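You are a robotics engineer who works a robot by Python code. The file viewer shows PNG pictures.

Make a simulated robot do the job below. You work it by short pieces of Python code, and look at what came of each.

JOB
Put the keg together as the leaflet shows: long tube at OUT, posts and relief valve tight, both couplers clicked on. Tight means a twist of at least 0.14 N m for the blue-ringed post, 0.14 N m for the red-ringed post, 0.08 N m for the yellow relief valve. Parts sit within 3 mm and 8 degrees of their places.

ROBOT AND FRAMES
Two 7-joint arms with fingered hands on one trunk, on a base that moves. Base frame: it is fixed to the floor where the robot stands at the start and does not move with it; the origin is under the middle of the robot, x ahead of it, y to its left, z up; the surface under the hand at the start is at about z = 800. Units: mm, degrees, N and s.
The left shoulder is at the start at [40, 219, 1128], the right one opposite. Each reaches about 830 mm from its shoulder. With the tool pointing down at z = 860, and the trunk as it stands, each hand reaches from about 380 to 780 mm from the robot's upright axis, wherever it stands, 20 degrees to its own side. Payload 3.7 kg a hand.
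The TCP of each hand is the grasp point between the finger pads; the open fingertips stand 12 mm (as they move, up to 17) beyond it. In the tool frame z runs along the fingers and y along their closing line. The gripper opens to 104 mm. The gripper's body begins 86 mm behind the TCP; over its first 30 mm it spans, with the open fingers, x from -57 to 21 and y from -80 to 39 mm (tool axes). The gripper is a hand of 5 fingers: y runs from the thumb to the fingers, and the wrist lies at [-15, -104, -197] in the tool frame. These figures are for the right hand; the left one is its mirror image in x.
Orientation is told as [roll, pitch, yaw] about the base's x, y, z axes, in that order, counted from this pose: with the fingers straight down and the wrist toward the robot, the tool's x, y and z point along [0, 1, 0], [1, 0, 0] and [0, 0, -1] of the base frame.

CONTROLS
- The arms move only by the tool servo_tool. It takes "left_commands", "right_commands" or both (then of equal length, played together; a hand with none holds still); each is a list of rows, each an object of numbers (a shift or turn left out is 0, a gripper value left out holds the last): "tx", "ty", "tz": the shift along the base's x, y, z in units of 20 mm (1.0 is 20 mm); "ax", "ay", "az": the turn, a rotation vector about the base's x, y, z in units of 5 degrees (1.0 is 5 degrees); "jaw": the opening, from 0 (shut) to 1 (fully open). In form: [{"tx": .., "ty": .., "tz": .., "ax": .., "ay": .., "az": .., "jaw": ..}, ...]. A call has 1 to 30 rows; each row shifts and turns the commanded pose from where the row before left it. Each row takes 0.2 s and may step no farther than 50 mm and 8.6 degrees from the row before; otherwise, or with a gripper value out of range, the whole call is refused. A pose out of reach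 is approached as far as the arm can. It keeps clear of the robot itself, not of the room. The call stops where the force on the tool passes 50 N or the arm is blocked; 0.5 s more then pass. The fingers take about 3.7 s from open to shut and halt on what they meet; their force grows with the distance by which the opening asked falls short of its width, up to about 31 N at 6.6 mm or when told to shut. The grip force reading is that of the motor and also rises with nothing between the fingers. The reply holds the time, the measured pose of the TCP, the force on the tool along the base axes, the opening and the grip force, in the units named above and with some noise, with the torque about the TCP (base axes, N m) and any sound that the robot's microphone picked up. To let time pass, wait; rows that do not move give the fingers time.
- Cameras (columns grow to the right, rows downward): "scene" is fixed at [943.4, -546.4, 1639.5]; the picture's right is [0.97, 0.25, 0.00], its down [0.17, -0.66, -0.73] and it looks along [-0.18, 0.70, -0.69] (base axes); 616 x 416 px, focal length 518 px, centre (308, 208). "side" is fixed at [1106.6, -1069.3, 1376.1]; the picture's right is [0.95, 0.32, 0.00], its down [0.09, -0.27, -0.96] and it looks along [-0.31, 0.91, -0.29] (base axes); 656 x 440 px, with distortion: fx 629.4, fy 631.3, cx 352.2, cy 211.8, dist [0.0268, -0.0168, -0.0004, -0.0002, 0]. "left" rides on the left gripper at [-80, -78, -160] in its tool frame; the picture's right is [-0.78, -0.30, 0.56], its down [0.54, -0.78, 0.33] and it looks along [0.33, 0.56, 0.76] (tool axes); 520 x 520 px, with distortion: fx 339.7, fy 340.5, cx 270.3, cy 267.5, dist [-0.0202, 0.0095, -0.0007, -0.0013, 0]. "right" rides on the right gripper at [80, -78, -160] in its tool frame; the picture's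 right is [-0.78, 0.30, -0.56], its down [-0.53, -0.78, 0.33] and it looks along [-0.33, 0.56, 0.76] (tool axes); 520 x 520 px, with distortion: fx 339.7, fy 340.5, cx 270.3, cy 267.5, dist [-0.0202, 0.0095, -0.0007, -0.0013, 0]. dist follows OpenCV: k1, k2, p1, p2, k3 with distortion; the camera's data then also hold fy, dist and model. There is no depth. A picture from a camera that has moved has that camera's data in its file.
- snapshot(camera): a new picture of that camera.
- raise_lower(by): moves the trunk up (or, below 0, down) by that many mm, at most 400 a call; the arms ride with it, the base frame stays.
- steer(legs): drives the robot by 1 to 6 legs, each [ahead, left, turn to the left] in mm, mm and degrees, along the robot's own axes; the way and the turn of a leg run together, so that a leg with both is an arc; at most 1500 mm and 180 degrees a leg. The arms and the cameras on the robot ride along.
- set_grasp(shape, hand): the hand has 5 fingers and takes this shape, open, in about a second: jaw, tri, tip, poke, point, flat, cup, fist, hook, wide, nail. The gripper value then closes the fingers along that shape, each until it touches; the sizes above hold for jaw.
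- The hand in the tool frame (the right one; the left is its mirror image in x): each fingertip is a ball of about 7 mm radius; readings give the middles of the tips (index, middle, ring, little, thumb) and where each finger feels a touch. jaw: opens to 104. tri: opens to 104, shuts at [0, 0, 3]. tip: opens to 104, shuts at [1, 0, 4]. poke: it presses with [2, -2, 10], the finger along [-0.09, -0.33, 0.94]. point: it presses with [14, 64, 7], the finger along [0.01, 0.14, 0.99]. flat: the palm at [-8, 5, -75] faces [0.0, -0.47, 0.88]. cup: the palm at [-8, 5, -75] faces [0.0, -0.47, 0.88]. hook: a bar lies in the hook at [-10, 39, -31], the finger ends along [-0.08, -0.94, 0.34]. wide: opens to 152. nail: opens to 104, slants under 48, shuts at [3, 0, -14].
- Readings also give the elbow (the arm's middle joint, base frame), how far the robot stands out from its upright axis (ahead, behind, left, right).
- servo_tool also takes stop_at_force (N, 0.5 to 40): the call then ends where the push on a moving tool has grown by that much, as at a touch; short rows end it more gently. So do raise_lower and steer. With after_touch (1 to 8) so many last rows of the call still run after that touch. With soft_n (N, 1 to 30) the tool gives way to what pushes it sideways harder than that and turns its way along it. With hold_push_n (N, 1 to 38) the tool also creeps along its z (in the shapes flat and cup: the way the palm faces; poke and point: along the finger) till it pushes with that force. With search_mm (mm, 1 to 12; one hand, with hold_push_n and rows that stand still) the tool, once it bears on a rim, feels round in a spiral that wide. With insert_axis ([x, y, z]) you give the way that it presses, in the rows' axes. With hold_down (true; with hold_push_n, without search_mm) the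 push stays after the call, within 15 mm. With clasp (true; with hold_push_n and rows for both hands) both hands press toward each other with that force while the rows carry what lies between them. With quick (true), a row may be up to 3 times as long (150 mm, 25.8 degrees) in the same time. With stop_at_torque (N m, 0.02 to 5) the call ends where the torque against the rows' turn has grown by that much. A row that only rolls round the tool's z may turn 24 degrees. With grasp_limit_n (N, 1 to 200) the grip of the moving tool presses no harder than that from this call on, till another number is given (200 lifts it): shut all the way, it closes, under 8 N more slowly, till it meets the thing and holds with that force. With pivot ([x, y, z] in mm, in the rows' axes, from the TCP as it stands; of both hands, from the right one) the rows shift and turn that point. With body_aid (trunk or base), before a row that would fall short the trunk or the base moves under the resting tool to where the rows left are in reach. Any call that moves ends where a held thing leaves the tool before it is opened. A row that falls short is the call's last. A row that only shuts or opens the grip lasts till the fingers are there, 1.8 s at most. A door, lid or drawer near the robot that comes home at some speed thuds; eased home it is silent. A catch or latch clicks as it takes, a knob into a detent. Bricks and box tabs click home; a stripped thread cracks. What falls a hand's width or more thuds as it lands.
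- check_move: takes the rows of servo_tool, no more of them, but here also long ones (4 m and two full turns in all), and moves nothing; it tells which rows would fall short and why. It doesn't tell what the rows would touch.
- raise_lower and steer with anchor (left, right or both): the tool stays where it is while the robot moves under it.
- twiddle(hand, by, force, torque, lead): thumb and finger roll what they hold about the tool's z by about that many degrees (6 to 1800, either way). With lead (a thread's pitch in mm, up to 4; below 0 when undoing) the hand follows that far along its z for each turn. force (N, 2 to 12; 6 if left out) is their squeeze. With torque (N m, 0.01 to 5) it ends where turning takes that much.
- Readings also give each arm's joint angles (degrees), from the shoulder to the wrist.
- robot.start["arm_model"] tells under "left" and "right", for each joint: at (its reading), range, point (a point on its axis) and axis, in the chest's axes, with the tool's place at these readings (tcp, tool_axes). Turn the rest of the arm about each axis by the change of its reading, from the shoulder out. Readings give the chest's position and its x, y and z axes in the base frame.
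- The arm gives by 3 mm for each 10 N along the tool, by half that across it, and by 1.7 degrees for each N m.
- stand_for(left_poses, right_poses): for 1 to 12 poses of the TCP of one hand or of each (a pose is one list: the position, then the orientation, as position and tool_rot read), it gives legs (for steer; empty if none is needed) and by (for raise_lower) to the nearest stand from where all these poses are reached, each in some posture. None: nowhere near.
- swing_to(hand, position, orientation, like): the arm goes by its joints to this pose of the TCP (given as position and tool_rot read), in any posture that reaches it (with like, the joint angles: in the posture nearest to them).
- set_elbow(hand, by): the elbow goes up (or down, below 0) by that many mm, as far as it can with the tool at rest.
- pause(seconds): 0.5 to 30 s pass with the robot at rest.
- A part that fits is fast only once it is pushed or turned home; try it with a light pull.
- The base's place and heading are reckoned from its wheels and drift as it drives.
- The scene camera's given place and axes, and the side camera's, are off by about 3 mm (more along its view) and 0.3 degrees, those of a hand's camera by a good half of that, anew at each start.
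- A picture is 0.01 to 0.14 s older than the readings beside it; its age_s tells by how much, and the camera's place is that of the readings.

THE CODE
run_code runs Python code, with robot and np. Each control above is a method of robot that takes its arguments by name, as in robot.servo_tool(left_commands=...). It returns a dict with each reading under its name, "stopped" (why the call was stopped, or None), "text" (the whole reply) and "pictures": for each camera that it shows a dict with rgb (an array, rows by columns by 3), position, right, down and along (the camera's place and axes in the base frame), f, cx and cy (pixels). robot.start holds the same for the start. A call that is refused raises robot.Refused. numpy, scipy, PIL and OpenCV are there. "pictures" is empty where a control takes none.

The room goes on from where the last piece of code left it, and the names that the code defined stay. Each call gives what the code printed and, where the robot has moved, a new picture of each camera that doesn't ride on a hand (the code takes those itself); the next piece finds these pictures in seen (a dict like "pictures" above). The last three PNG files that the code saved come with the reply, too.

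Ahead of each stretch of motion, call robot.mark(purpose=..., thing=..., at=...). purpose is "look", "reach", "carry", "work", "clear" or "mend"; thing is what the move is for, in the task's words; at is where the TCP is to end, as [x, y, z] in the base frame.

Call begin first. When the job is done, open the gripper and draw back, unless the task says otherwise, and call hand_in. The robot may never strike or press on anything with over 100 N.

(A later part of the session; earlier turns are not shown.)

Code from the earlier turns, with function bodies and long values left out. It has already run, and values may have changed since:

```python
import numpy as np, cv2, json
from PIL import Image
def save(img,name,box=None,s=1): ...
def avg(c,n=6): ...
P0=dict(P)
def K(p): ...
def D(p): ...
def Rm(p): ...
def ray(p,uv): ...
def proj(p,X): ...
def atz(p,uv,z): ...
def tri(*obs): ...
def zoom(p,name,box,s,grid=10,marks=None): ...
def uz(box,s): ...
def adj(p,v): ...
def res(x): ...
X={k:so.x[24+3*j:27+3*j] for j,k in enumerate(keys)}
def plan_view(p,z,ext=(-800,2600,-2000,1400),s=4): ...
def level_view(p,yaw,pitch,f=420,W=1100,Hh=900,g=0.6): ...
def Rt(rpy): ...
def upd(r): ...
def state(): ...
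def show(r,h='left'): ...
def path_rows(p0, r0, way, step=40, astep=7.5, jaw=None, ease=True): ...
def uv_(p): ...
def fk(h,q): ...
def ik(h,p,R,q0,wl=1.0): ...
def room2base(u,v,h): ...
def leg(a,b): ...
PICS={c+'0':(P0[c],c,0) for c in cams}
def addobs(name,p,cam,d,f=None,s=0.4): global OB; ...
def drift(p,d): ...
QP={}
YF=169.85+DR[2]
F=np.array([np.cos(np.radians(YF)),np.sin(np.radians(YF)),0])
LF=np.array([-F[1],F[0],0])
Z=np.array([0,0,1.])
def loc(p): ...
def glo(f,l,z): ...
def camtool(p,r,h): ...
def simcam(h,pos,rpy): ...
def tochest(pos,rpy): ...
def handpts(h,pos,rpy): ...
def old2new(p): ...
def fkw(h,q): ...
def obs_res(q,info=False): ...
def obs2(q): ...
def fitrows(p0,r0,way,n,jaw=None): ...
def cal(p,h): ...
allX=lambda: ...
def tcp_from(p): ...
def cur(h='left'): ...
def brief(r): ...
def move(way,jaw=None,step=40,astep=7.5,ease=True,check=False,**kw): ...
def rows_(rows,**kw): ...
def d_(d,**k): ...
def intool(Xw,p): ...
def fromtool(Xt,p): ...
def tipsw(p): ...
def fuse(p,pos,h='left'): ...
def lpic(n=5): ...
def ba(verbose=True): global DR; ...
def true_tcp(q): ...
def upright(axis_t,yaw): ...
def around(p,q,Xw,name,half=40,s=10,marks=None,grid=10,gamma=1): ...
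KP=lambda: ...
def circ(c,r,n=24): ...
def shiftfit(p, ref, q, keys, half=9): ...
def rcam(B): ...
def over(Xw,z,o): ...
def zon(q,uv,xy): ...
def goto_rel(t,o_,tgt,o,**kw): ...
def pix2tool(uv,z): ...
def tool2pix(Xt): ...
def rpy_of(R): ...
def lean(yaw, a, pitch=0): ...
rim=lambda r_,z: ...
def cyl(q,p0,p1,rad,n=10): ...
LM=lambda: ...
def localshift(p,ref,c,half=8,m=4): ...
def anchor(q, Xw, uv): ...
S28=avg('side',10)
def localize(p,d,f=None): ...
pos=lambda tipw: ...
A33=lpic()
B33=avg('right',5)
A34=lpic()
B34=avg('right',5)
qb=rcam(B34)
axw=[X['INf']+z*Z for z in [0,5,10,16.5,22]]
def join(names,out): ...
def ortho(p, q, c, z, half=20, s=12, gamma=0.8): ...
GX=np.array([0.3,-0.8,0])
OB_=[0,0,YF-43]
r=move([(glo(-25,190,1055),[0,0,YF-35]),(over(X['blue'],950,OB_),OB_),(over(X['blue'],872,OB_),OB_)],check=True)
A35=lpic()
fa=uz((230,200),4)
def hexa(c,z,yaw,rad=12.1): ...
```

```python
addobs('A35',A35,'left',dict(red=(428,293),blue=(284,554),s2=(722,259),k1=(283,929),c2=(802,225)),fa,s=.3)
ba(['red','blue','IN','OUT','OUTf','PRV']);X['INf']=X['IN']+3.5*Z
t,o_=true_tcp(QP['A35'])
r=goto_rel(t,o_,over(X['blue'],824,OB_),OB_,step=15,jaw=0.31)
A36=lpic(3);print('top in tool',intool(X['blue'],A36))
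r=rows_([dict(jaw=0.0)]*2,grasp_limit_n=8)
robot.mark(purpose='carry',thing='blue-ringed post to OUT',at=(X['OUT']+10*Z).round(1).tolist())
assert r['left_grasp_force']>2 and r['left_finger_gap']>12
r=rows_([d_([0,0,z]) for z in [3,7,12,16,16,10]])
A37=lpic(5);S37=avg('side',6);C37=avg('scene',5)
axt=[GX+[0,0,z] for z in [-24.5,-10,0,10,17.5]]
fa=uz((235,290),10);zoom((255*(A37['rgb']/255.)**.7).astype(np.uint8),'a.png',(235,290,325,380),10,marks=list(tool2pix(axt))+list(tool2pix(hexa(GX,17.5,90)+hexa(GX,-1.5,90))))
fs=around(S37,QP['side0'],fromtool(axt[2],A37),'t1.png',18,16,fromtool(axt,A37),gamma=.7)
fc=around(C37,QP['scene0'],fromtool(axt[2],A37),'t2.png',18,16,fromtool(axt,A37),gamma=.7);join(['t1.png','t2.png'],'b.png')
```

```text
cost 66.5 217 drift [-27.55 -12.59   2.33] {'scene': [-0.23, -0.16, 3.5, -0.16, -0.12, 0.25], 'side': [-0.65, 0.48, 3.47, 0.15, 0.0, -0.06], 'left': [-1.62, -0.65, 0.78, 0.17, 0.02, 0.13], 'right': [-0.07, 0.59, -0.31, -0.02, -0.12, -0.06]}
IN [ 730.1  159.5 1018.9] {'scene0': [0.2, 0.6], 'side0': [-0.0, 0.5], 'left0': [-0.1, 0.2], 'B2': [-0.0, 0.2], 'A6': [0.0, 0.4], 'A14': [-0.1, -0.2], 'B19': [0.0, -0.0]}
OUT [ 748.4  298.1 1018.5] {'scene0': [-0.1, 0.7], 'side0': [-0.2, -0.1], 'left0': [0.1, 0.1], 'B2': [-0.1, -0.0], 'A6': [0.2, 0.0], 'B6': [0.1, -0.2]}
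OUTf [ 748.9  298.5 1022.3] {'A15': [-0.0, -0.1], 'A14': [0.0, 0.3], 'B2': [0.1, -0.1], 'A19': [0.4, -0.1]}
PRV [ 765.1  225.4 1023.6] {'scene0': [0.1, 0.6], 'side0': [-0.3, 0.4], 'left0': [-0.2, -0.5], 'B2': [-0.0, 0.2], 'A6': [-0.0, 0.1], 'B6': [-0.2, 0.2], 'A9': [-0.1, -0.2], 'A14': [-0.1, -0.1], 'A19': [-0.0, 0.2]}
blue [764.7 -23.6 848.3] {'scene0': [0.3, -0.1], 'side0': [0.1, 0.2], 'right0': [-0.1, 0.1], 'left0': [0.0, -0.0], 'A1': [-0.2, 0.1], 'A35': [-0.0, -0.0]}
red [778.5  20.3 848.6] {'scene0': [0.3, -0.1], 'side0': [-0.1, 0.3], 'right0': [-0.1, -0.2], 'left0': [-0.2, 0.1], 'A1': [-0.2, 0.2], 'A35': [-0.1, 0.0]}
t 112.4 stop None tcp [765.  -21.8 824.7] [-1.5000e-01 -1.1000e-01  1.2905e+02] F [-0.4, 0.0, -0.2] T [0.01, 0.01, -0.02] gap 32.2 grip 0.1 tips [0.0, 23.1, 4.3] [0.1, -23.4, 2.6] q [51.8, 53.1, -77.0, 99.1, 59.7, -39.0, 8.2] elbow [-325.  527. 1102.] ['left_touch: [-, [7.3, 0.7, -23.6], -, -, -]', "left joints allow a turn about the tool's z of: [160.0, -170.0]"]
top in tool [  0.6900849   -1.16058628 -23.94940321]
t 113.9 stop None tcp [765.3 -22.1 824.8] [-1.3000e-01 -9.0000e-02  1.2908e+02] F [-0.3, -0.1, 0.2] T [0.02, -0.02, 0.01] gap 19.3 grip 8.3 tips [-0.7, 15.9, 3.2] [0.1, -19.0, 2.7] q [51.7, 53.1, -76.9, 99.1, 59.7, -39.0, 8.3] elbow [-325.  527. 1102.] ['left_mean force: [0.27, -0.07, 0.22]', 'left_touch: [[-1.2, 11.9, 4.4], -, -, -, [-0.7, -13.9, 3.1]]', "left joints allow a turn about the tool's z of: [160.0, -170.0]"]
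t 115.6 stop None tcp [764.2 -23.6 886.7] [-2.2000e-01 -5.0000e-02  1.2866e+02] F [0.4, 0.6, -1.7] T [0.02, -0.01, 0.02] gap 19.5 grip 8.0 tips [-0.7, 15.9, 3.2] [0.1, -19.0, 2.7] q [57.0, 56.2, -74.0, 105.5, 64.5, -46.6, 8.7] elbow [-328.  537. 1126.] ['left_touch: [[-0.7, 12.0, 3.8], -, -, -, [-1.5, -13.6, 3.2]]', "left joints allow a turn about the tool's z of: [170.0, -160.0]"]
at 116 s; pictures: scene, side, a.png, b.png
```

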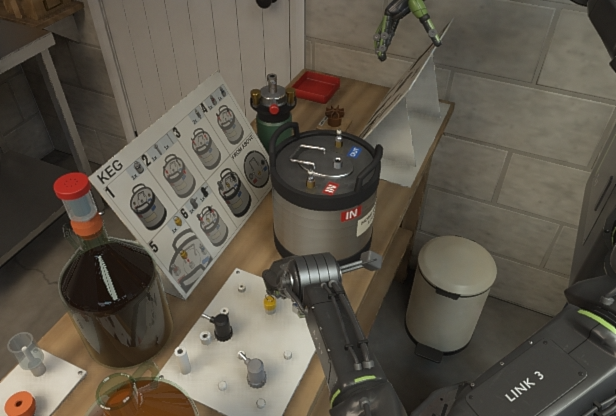

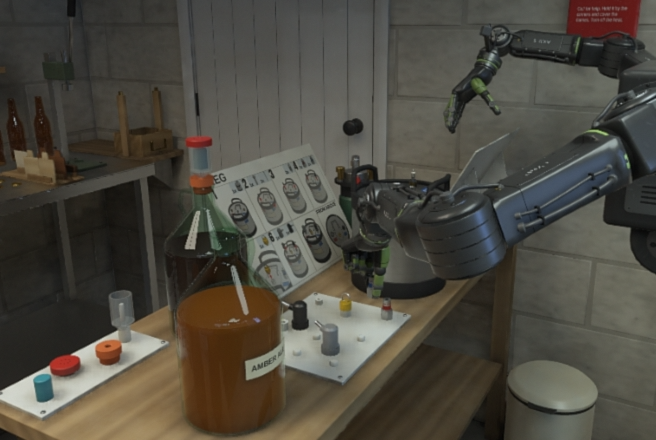

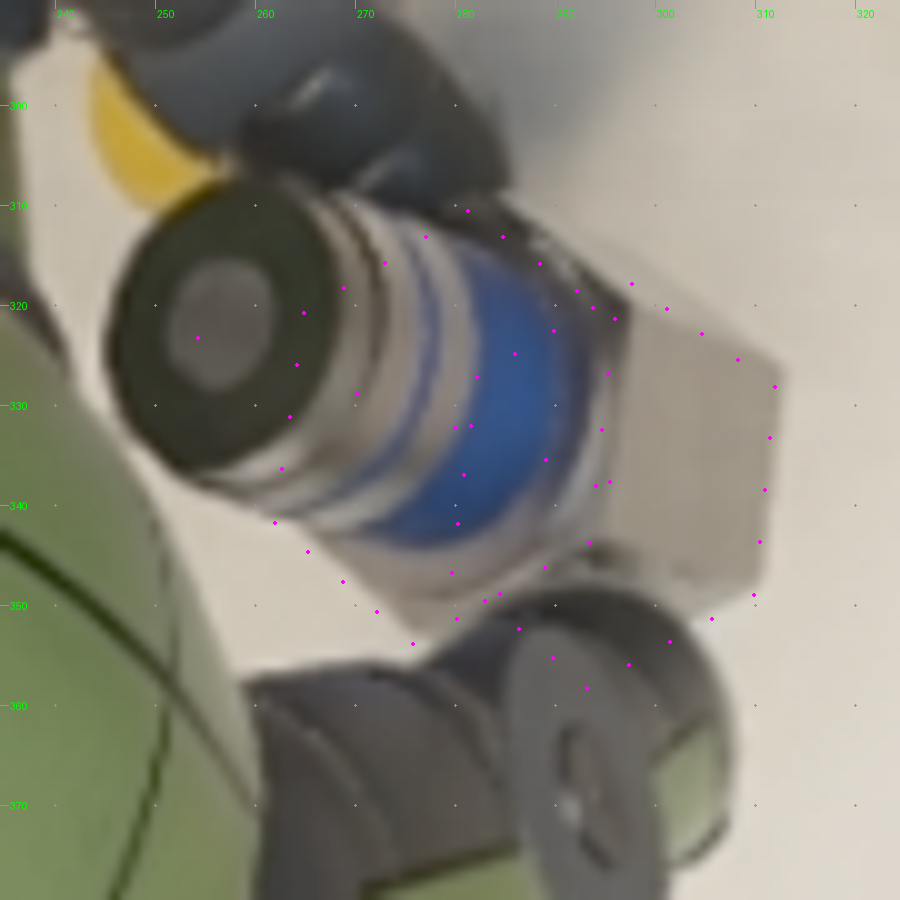

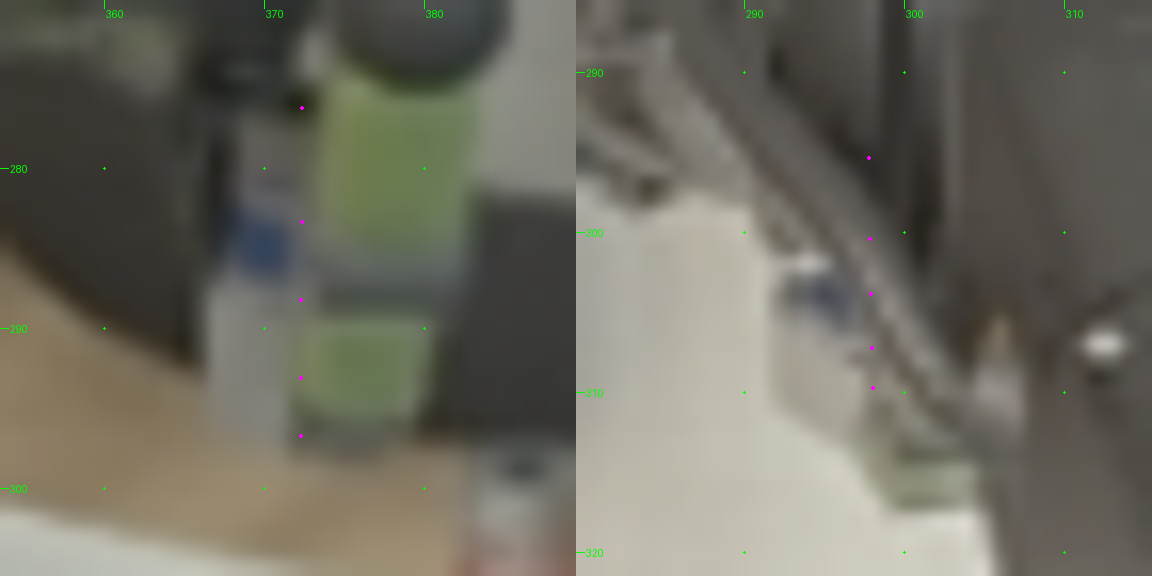

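```python
TOPT=pix2tool(fa(221,324),-24);TIPT=np.array([-0.3,-0.5,18]);print(TOPT)
o=upright(TIPT-TOPT,YF-25);pos=lambda tipw:np.array(tipw)-Rt(o)@TIPT
r=move([(glo(-45,215,1020),[0,0,YF-38]),(glo(-10,90,1095),o),(glo(0,-40,1090),o),(pos(X['OUT']+32*Z),o)],step=38,check=True)
A38=lpic();B38=avg('right',5);qb=rcam(B38);S38=avg('side',5);C38=avg('scene',5)
axw=[fromtool(TOPT+(TIPT-TOPT)*k,A38) for k in np.linspace(0,1,5)]
fa=uz((240,295),7);zoom((255*(A38['rgb']/255.)**.6).astype(np.uint8),'a.png',(240,295,400,445),7,marks=proj(cal(A38,'left'),KP()+axw+circ(X['OUT']-14*Z,8.5)))
fb=around(B38,qb,X['OUT']+30*Z,'b.png',36,12,axw+circ(axw[-1],12.5)+circ(X['OUTf'],7),gamma=.5)
fs=around(S38,QP['side0'],X['OUT']+25*Z,'t1.png',20,14,axw+[X['OUT']],gamma=.6)
fc=around(C38,QP['scene0'],X['OUT']+25*Z,'t2.png',20,14,axw+[X['OUT']],gamma=.6);join(['t1.png','t2.png'],'c.png')
```

```text
[ -0.94794778  -0.52330593 -24.        ]
aim [ 747.7  297.9 1068.5] 13 t 118.9 stop None tcp [ 746.4  298.5 1070.1] [-4.6000e-01 -7.0000e-02  1.4707e+02] F [-0.3, 0.6, -0.9] T [0.01, 0.02, 0.0] gap 19.5 grip 7.3 tips [-0.7, 15.9, 3.2] [0.1, -19.0, 2.7] q [86.2, 0.1, -76.2, 73.9, 54.6, -77.1, 49.8] elbow [-180.  263. 1208.] ['left_touch: [[-1.4, 11.9, 4.2], -, -, -, [-0.8, -13.1, 3.1]]', "left joints allow a turn about the tool's z of: [80.0, -60.0]"]
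right shift [-0.5  0.1] 6
at 119 s; pictures: scene, side, a.png, b.png, c.png
```

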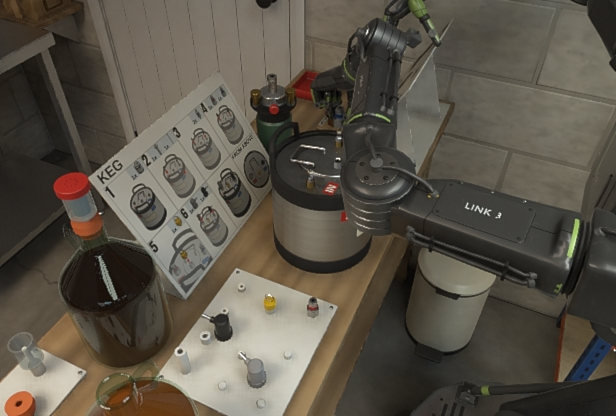

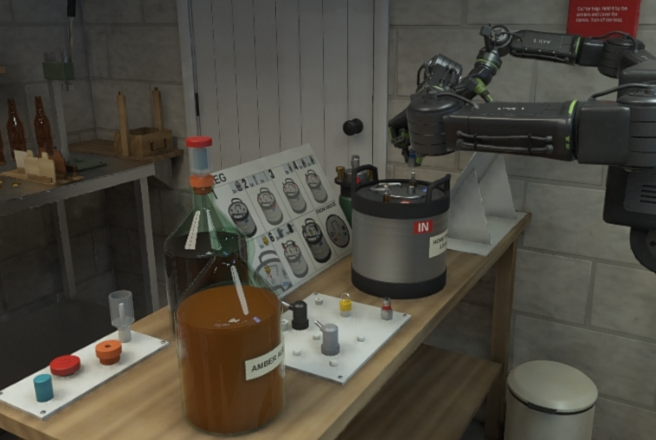

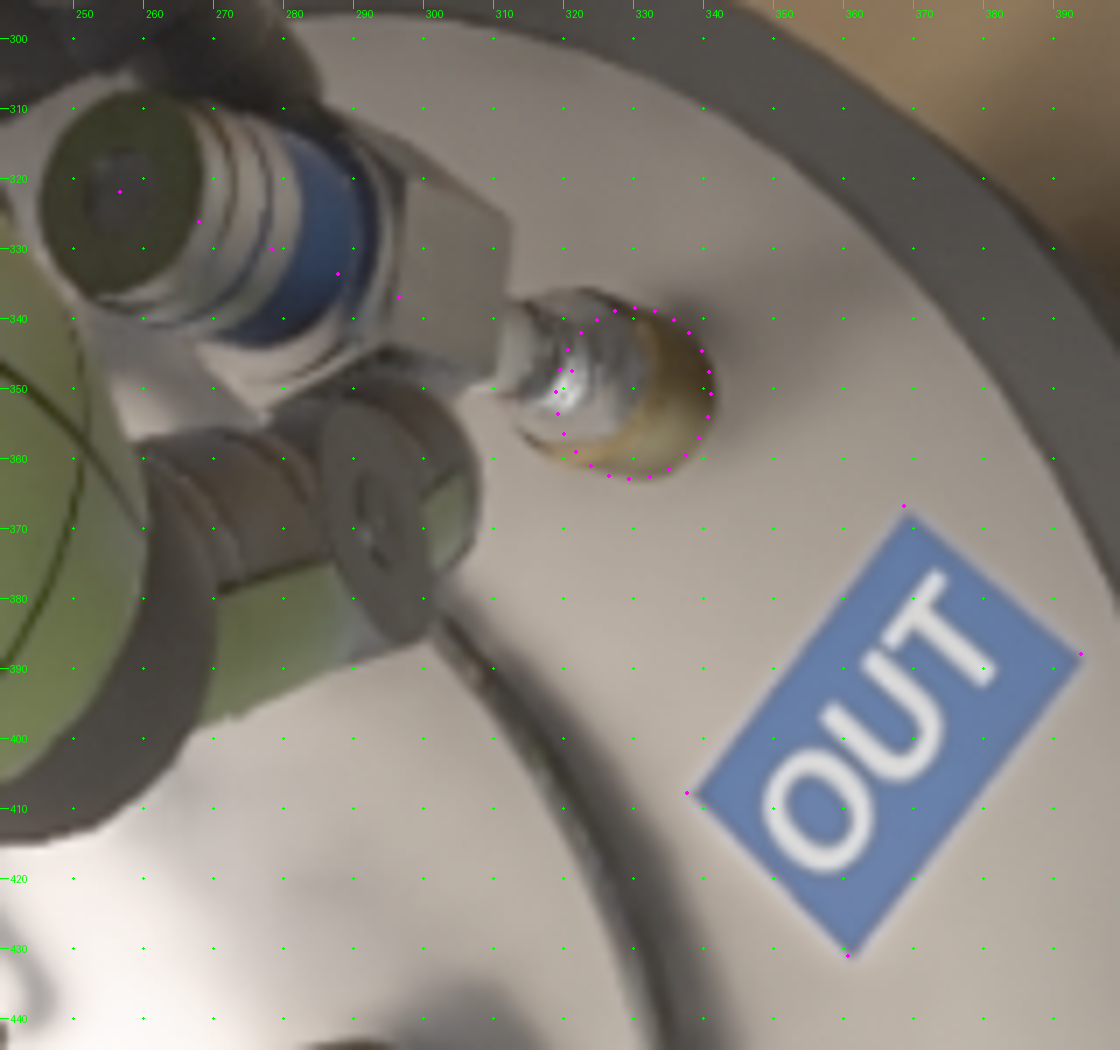

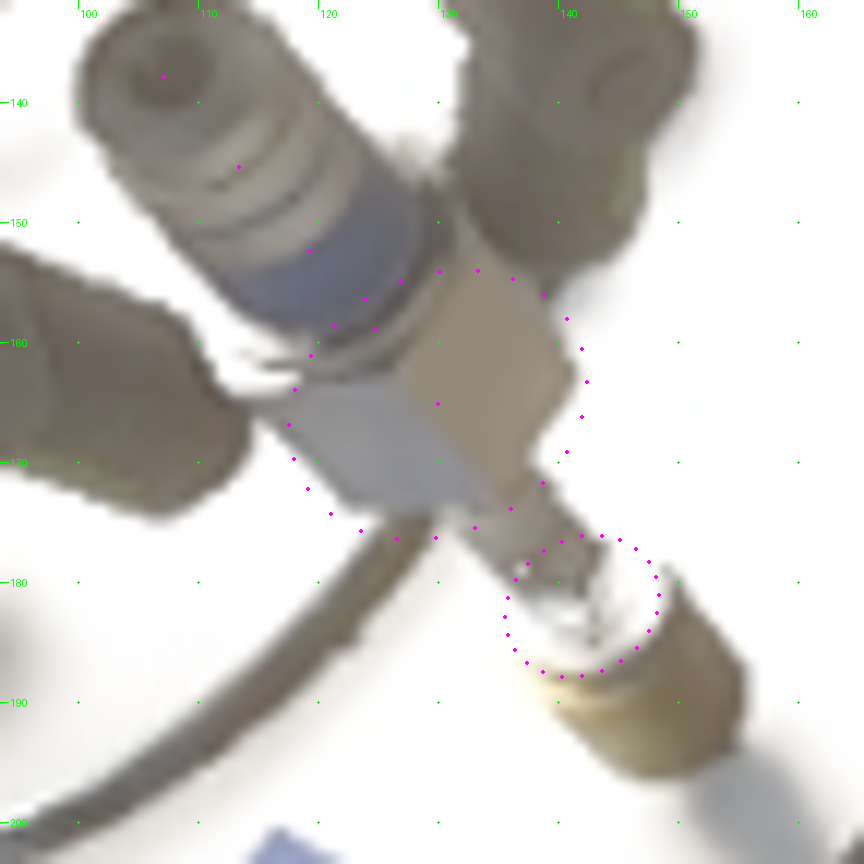

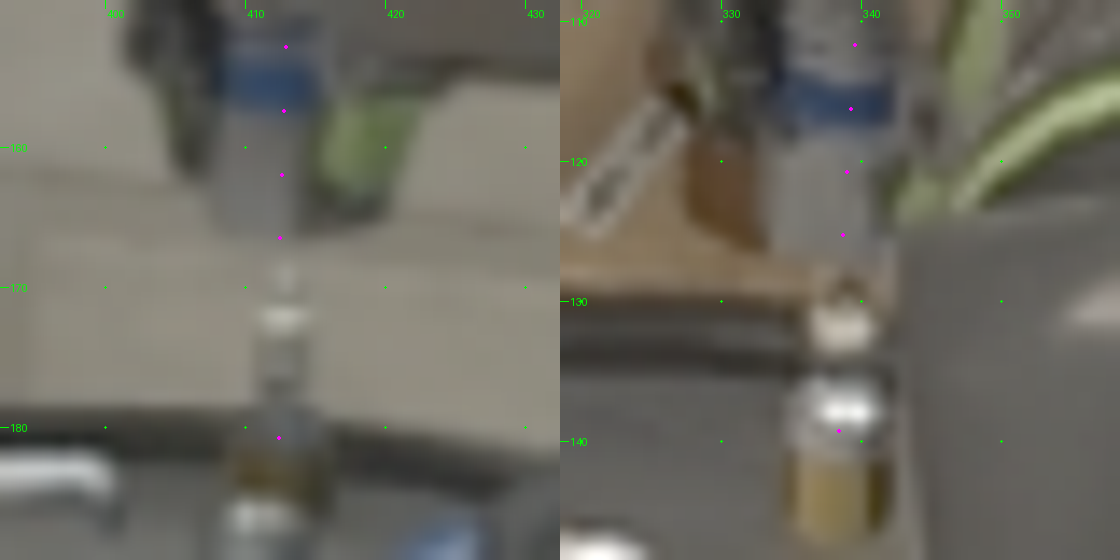

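```python
qa=localize(A38,dict(outl=(691,796),outl2=(851,960),outl3=(907,510),outl4=(1084,659)),fa)
t,o_=true_tcp(qa);b=t+Rt(o_)@TIPT;d=X['OUT']-b;print(t,d)
d[2]=0;assert np.linalg.norm(d)<3
r=rows_([d_(d-3*Z)]+[d_(-5*Z)]*5+[d_(-2.5*Z)]*8,stop_at_force=3);print(r['left_position'])
A39=lpic();B39=avg('right',5);qb=rcam(B39);S39=avg('side',5)
axw=[X['OUT']+z*Z for z in range(-10,45,5)]
fa=uz((235,290),10);zoom((255*(A39['rgb']/255.)**.6).astype(np.uint8),'a.png',(235,290,335,380),10,marks=list(proj(cal(A39,'left'),axw+circ(X['OUT']-14*Z,8.5)))+[tool2pix(TOPT)])
fb=around(B39,qb,X['OUT']+12*Z,'b.png',30,14,axw+circ(X['OUT']-14*Z,8.5),gamma=.5)
fs=around(S39,QP['side0'],X['OUT']+15*Z,'c.png',20,18,axw,gamma=.6)
```

```text
loc [-0.22 -0.27  0.12 -0.01  0.01  0.  ] res 0.1
[ 746.33606692  298.867555   1069.91881068] [  1.43748238  -0.90663265 -33.45164878]
t 122.3 stop stopped in row 14 (left hand): the force on the tool changed by as much as was asked; the commanded pose now lies on the row's line, as far along as the tool got tcp [ 748.6  299.1 1025.9] [-6.0000e-01 -8.0000e-02  1.4708e+02] F [-0.9, -1.9, 1.1] T [-0.03, 0.02, -0.01] gap 18.0 grip 5.3 tips [-0.1, 17.2, 4.4] [0.1, -19.0, 2.7] q [81.6, 0.8, -78.4, 75.2, 50.5, -74.2, 51.5] elbow [-182.  265. 1184.] ['left_touch: [[-1.0, 11.5, 3.9], -, -, -, [0.2, -12.2, 3.0]]', "left joints allow a turn about the tool's z of: [80.0, -60.0]", "stopped in row 14 (left hand): the force on the tool changed by as much as was asked; the commanded pose now lies on the row's line, as far along as the tool got"]
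[748.4, 299.2, 1026.6]
right shift [-0.7  0. ] 3
at 122 s; pictures: scene, side, a.png, b.png, c.png
```

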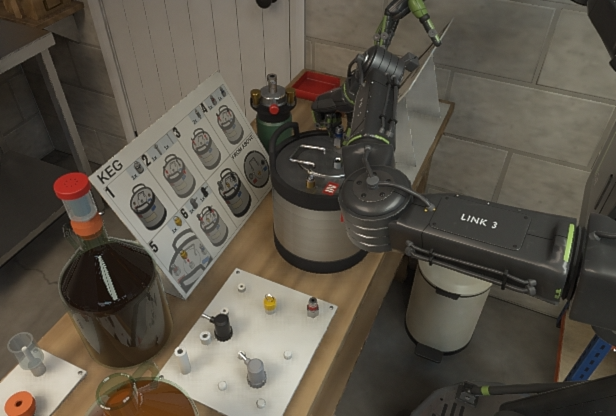

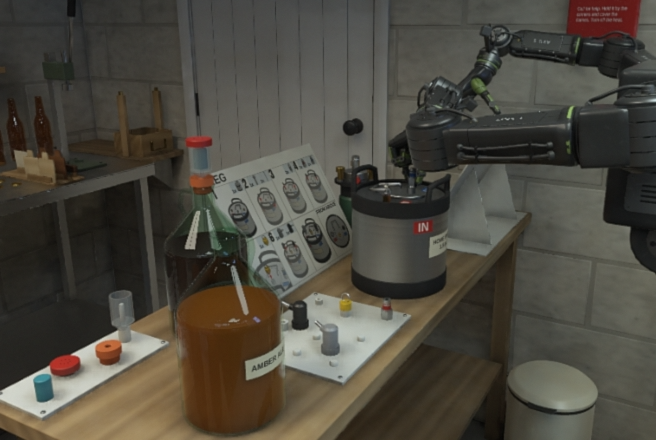

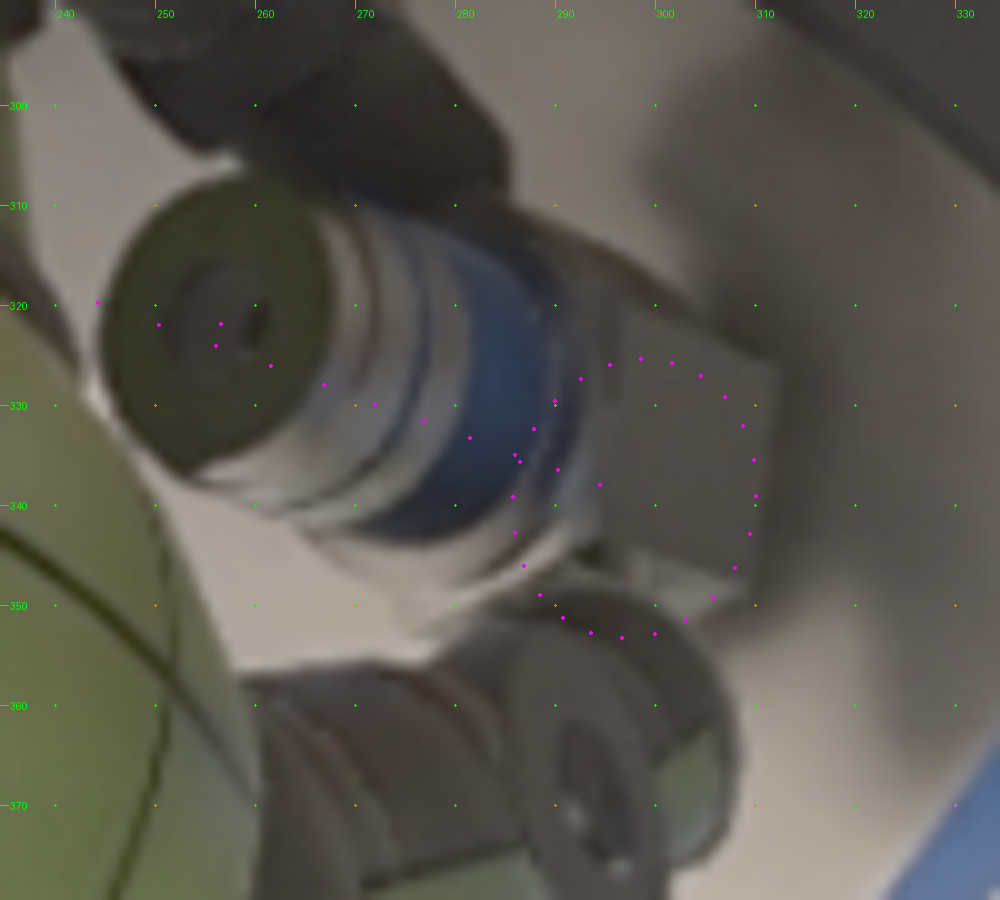

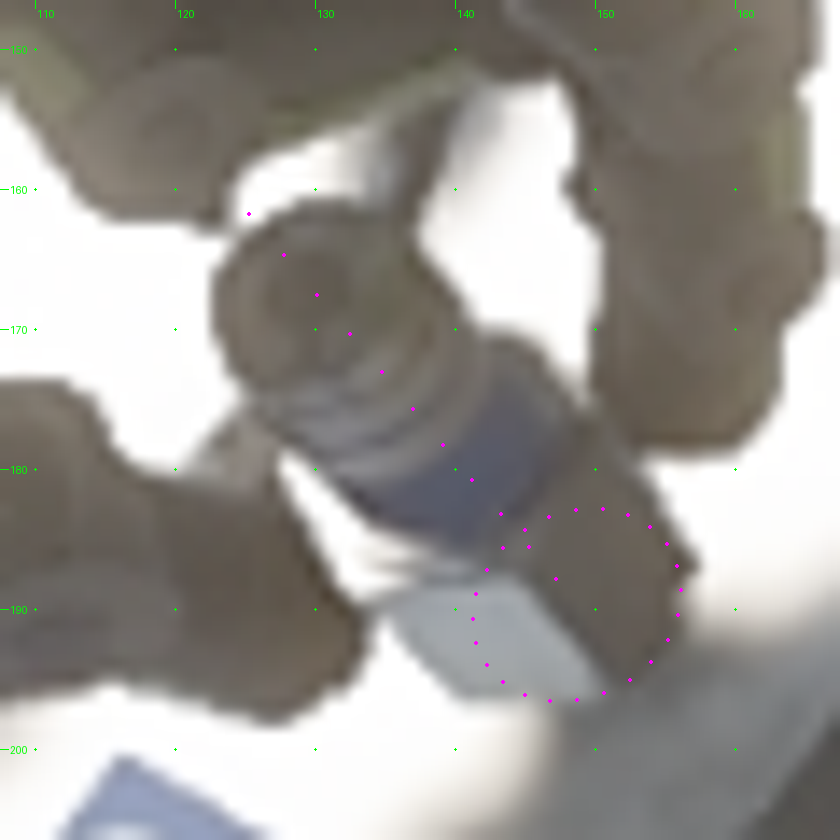

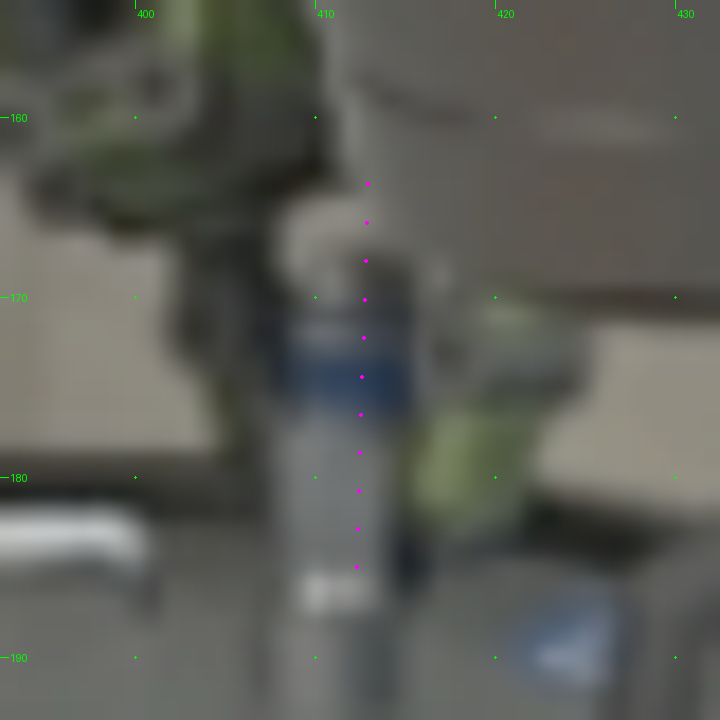

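```python
robot.mark(purpose='work',thing='screw on the blue-ringed post',at=[748.5,298.5,1023])
r=upd(robot.twiddle(hand='left',by=180,force=6,torque=0.2,lead=2));brief(r);print(r['left_position'])
def lookpost(k,tag=''):
    A=lpic();B=avg('right',5);qb=rcam(B);S=avg('side',5)
    axw=[X[k]+z*Z for z in range(-10,45,5)]
    zoom((255*(A['rgb']/255.)**.6).astype(np.uint8),'a.png',(235,280,395,450),7,marks=list(proj(cal(A,'left'),axw+KP())))
    around(B,qb,X[k]+12*Z,'t1.png',30,12,axw,gamma=.5)
    around(S,QP['side0'],X[k]+15*Z,'t2.png',18,16,axw,gamma=.6);join(['t1.png','t2.png'],'b.png')
    return A,B,S
A40,B40,S40=lookpost('OUT')
```

```text
t 135.0 stop None tcp [ 748.2  298.1 1024.9] [-5.0000e-01  4.0000e-02  1.4705e+02] F [0.3, 0.1, -0.2] T [0.01, 0.0, -0.03] gap 27.3 grip 0.0 tips [-1.9, 21.4, 4.0] [1.6, -23.2, 2.4] q [81.5, 0.9, -78.5, 75.3, 50.5, -74.1, 51.6] elbow [-184.  272. 1183.] ['fingers rolled: 177.0', 'strokes: 6']
[748.6, 299.0, 1024.8]
right shift [-0.7  0. ] 3
at 135 s; pictures: scene, side, a.png, b.png
```

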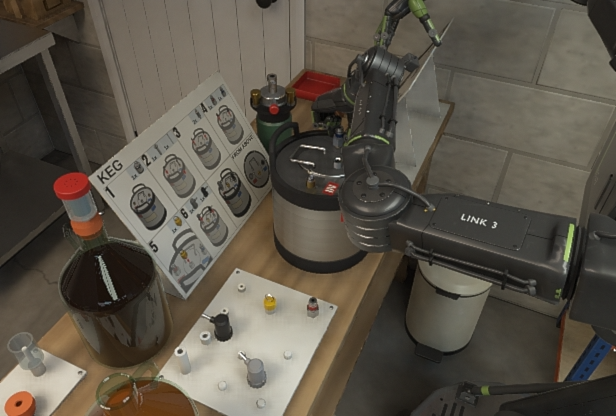

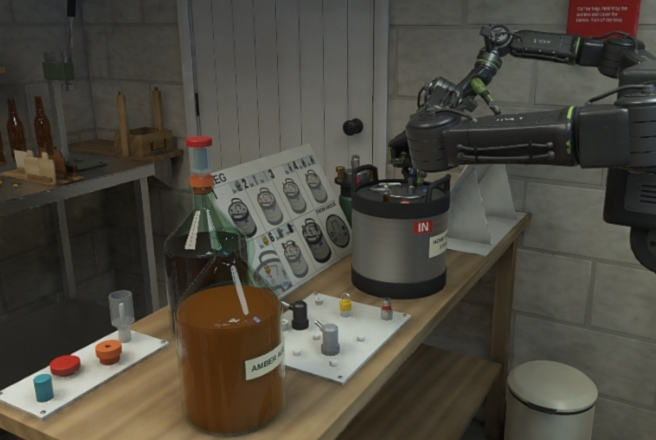

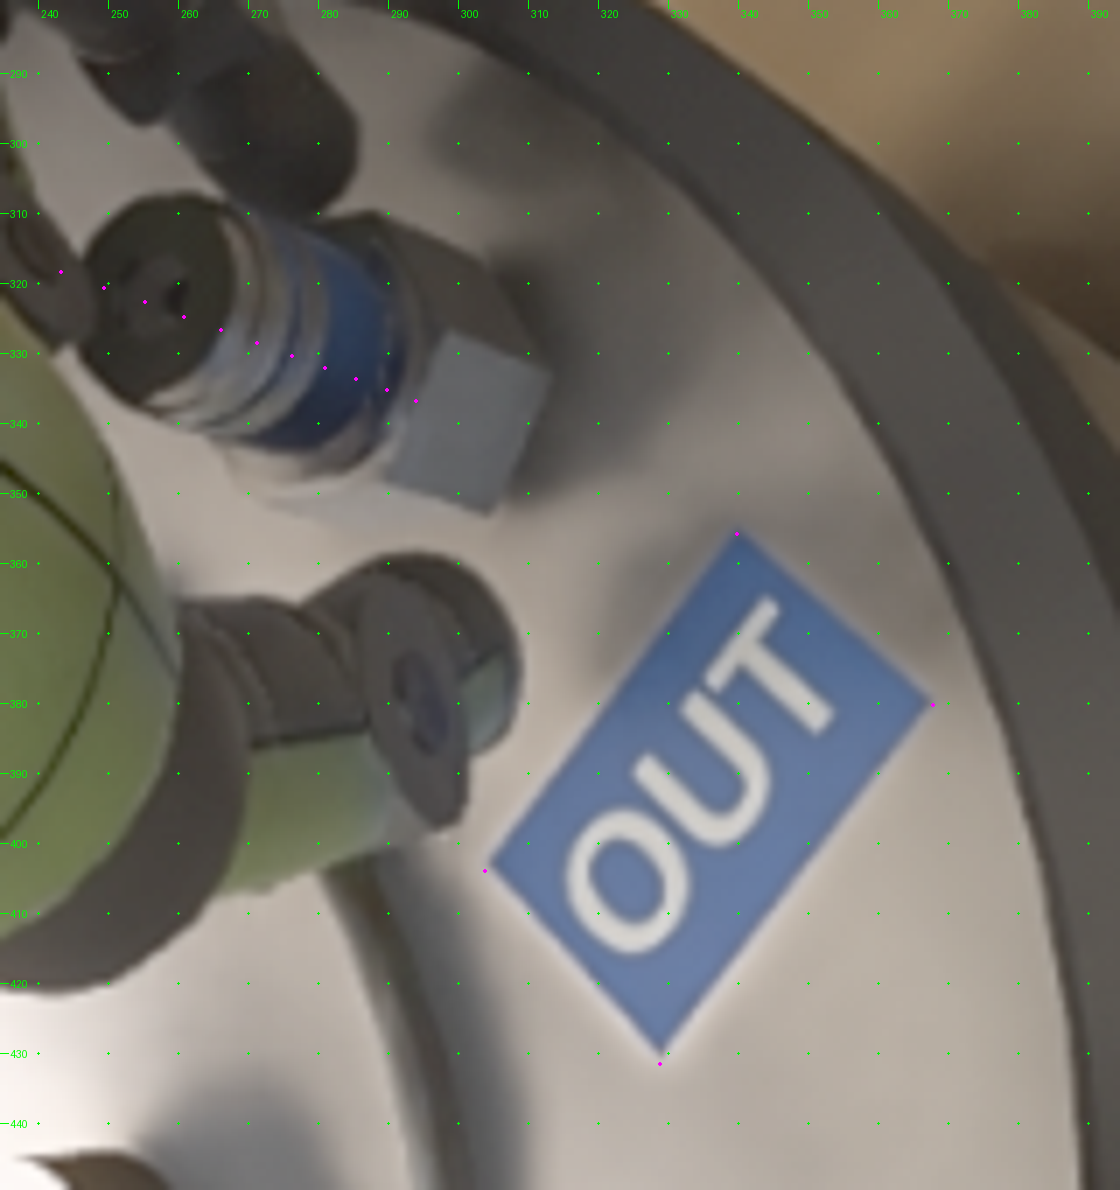

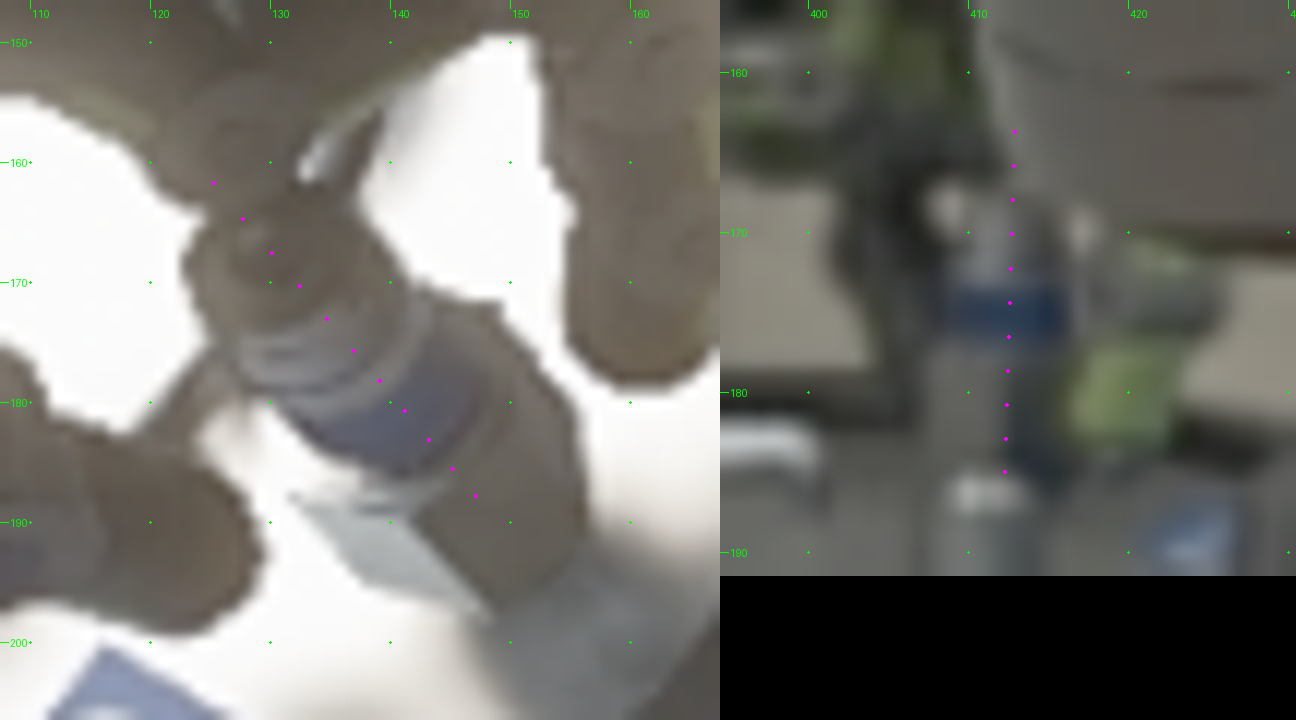

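```python
print(localshift(A40,A39,(277,328),9),localshift(A40,A39,(335,392),20))
r=upd(robot.twiddle(hand='left',by=620,force=8,torque=0.2,lead=2));brief(r);print(r['left_position'])
A41,B41,S41=lookpost('OUT')
print(localshift(A41,A40,(277,328),9),localshift(A41,A40,(335,392),20,6))
```

```text
(array([0.1, 0.1]), 0.93) (array([-0.9, -0.2]), 0.98)
t 182.9 stop the twist at the wrist rose to the torque asked for tcp [ 748.2  299.  1023.8] [-6.8000e-01 -9.0000e-02  1.4657e+02] F [-0.3, -0.5, -0.2] T [-0.01, 0.0, 0.02] gap 42.2 grip 0.1 tips [-0.5, 27.3, 4.0] [-0.6, -28.5, 3.4] q [80.5, 1.2, -77.5, 75.6, 49.7, -74.2, 50.6] elbow [-186.  269. 1180.] ['fingers rolled: 605.0', 'strokes: 17', 'stopped: the twist at the wrist rose to the torque asked for']
[747.4, 297.6, 1022.1]
right shift [-0.8 -0.1] 3
(array([ 2.3, -2.4]), 0.89) (array([ 0.1, -2.8]), 0.97)
at 183 s; pictures: scene, side, a.png, b.png
```

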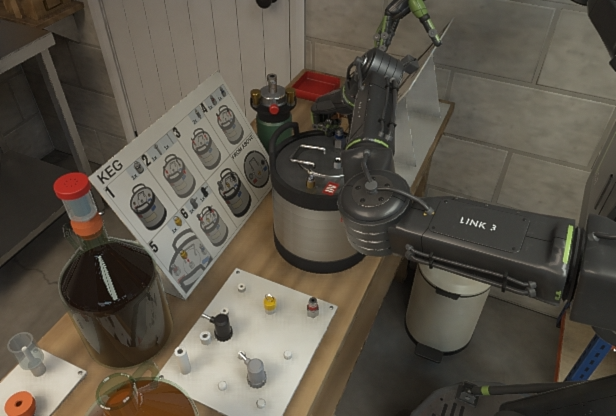

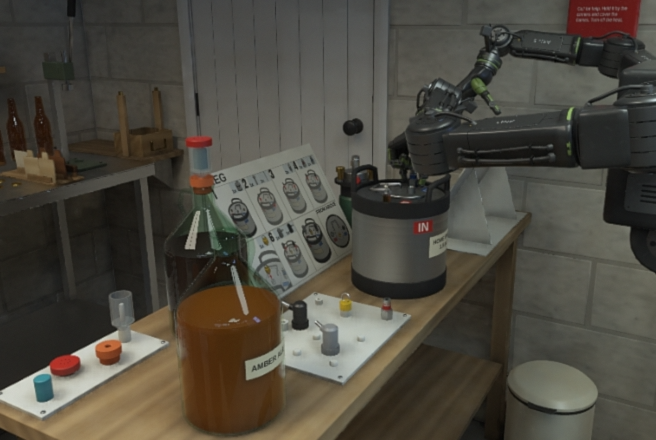

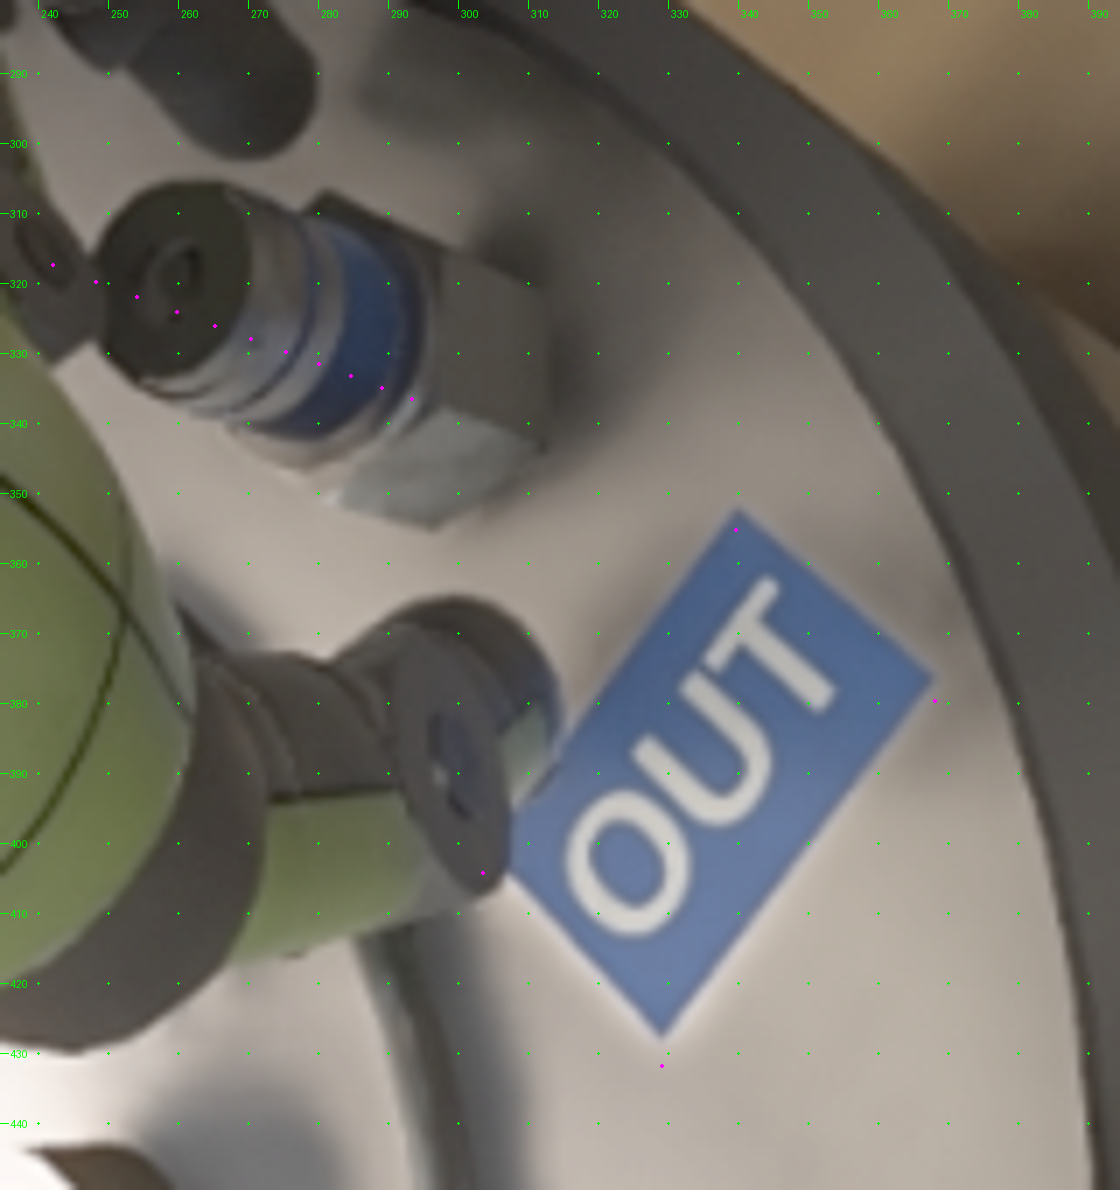

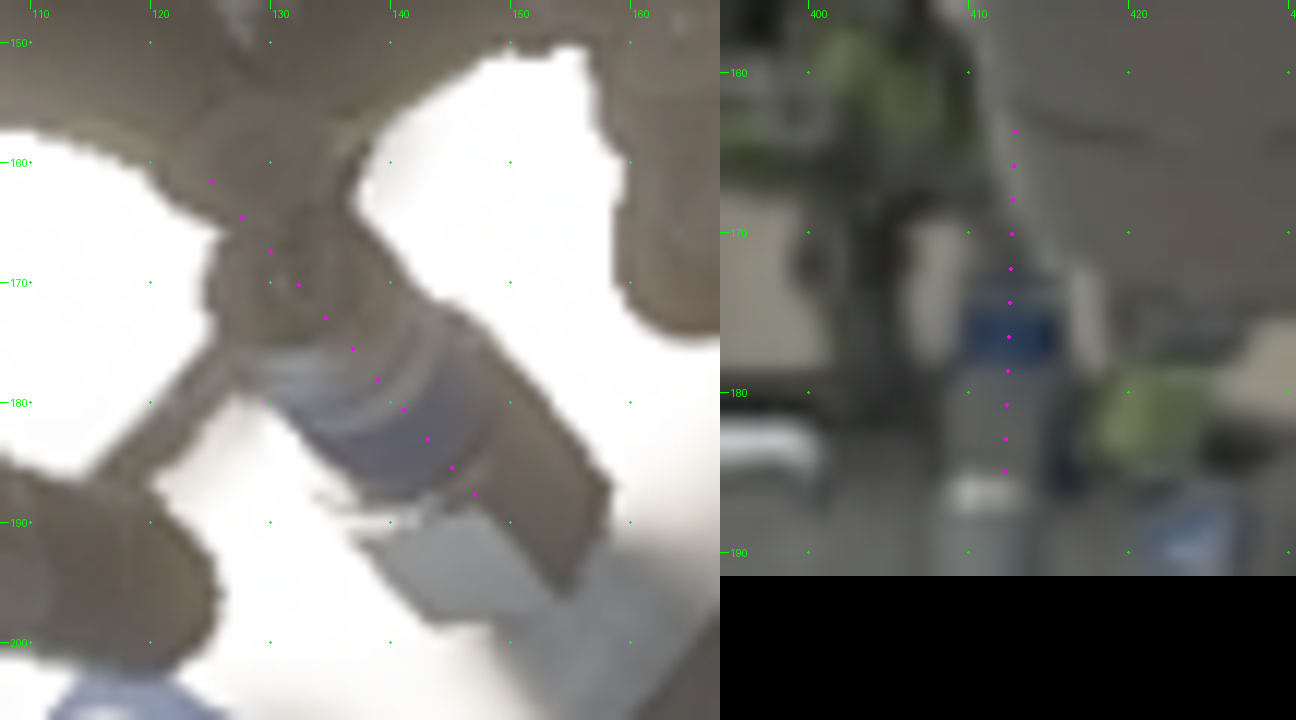

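```python
fa=uz((235,280),7)
C41=avg('scene',4);print('keg shift',localshift(C41,P0['scene'],(285,135),12),localshift(S41,P0['side'],(425,226),12))
qa=localize(A41,dict(outl2=(662,1041),outl3=(737,507),outl4=(937,678)),fa)
t,o_=true_tcp(qa);print('top z',zon(qa,fa(174,278),X['OUT']),'axis in tool',(X['OUT']+4*Z-t)@Rt(o_))
e=(X['OUT']+1*Z-t)@Rt(o_)-np.array([-0.5,-0.8,0]);e[2]=0
r=rows_([d_(Rt(o_)@e+0.7*Z,jaw=0.2),dict(jaw=0.0)],grasp_limit_n=20)
A42=lpic(4)
def torq(n=4):
    T=[];Fm=[]
    for i in range(n):
        r=robot.pause(seconds=0.5);T.append(r['left_ft_torque']);Fm.append(r['left_mean force'])
    upd(r);print('torque',np.array(T)[:,2],np.mean(T,0).round(3),'F',np.mean(Fm,0).round(1))
r=rows_([dict(az=-0.3)]*16,stop_at_torque=0.17);torq(1)
A43=lpic(4)
zoom((255*(A42['rgb']/255.)**.55).astype(np.uint8),'t1.png',(240,295,320,375),8);zoom((255*(A43['rgb']/255.)**.55).astype(np.uint8),'t2.png',(240,295,320,375),8);join(['t1.png','t2.png'],'a.png')
```

```text
keg shift (array([ 0.4, -0.1]), 0.96) (array([0., 0.]), 0.99)
loc [-0.15  1.43 -0.42  0.05  0.   -0.  ] res 0.2
top z (np.float64(1044.6), array([-0.1,  0.6])) axis in tool [-0.95114992  0.758539    0.39144511]
t 184.7 stop None tcp [ 748.   298.2 1022.5] [-5.0000e-01 -8.0000e-02  1.4664e+02] F [-1.5, 0.9, -0.4] T [-0.02, 0.02, 0.04] gap 17.2 grip 20.3 tips [-2.3, 14.2, 4.1] [0.2, -19.3, 2.8] q [80.5, 0.8, -77.5, 74.9, 49.8, -74.0, 50.3] elbow [-183.  267. 1181.] ['left_touch: [[-0.8, 11.2, 4.9], -, -, -, [-1.0, -13.6, 2.7]]', "left joints allow a turn about the tool's z of: [80.0, -60.0]"]
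t 188.8 stop stopped in row 14 (left hand): the torque grew by the amount asked; the commanded pose is now the measured one tcp [ 746.2  298.5 1024.7] [ -0.32  -0.27 127.91] F [-0.7, 0.1, -0.3] T [0.0, 0.03, 0.23] gap 16.5 grip 20.3 tips [0.0, 15.2, 3.6] [-4.6, -18.7, 3.8] q [79.4, 3.3, -74.8, 73.1, 59.7, -66.4, 26.6] elbow [-186.  281. 1172.] ['left_touch: [[-0.7, 10.9, 4.2], -, -, -, [-2.4, -13.6, 3.1]]', "left joints allow a turn about the tool's z of: [60.0, -80.0]", 'stopped in row 14 (left hand): the torque grew by the amount asked; the commanded pose is now the measured one']
torque [0.25] [ 0.01 -0.01  0.25] F [-0.6  0.7 -0.2]
at 189 s; pictures: scene, side, a.png
```

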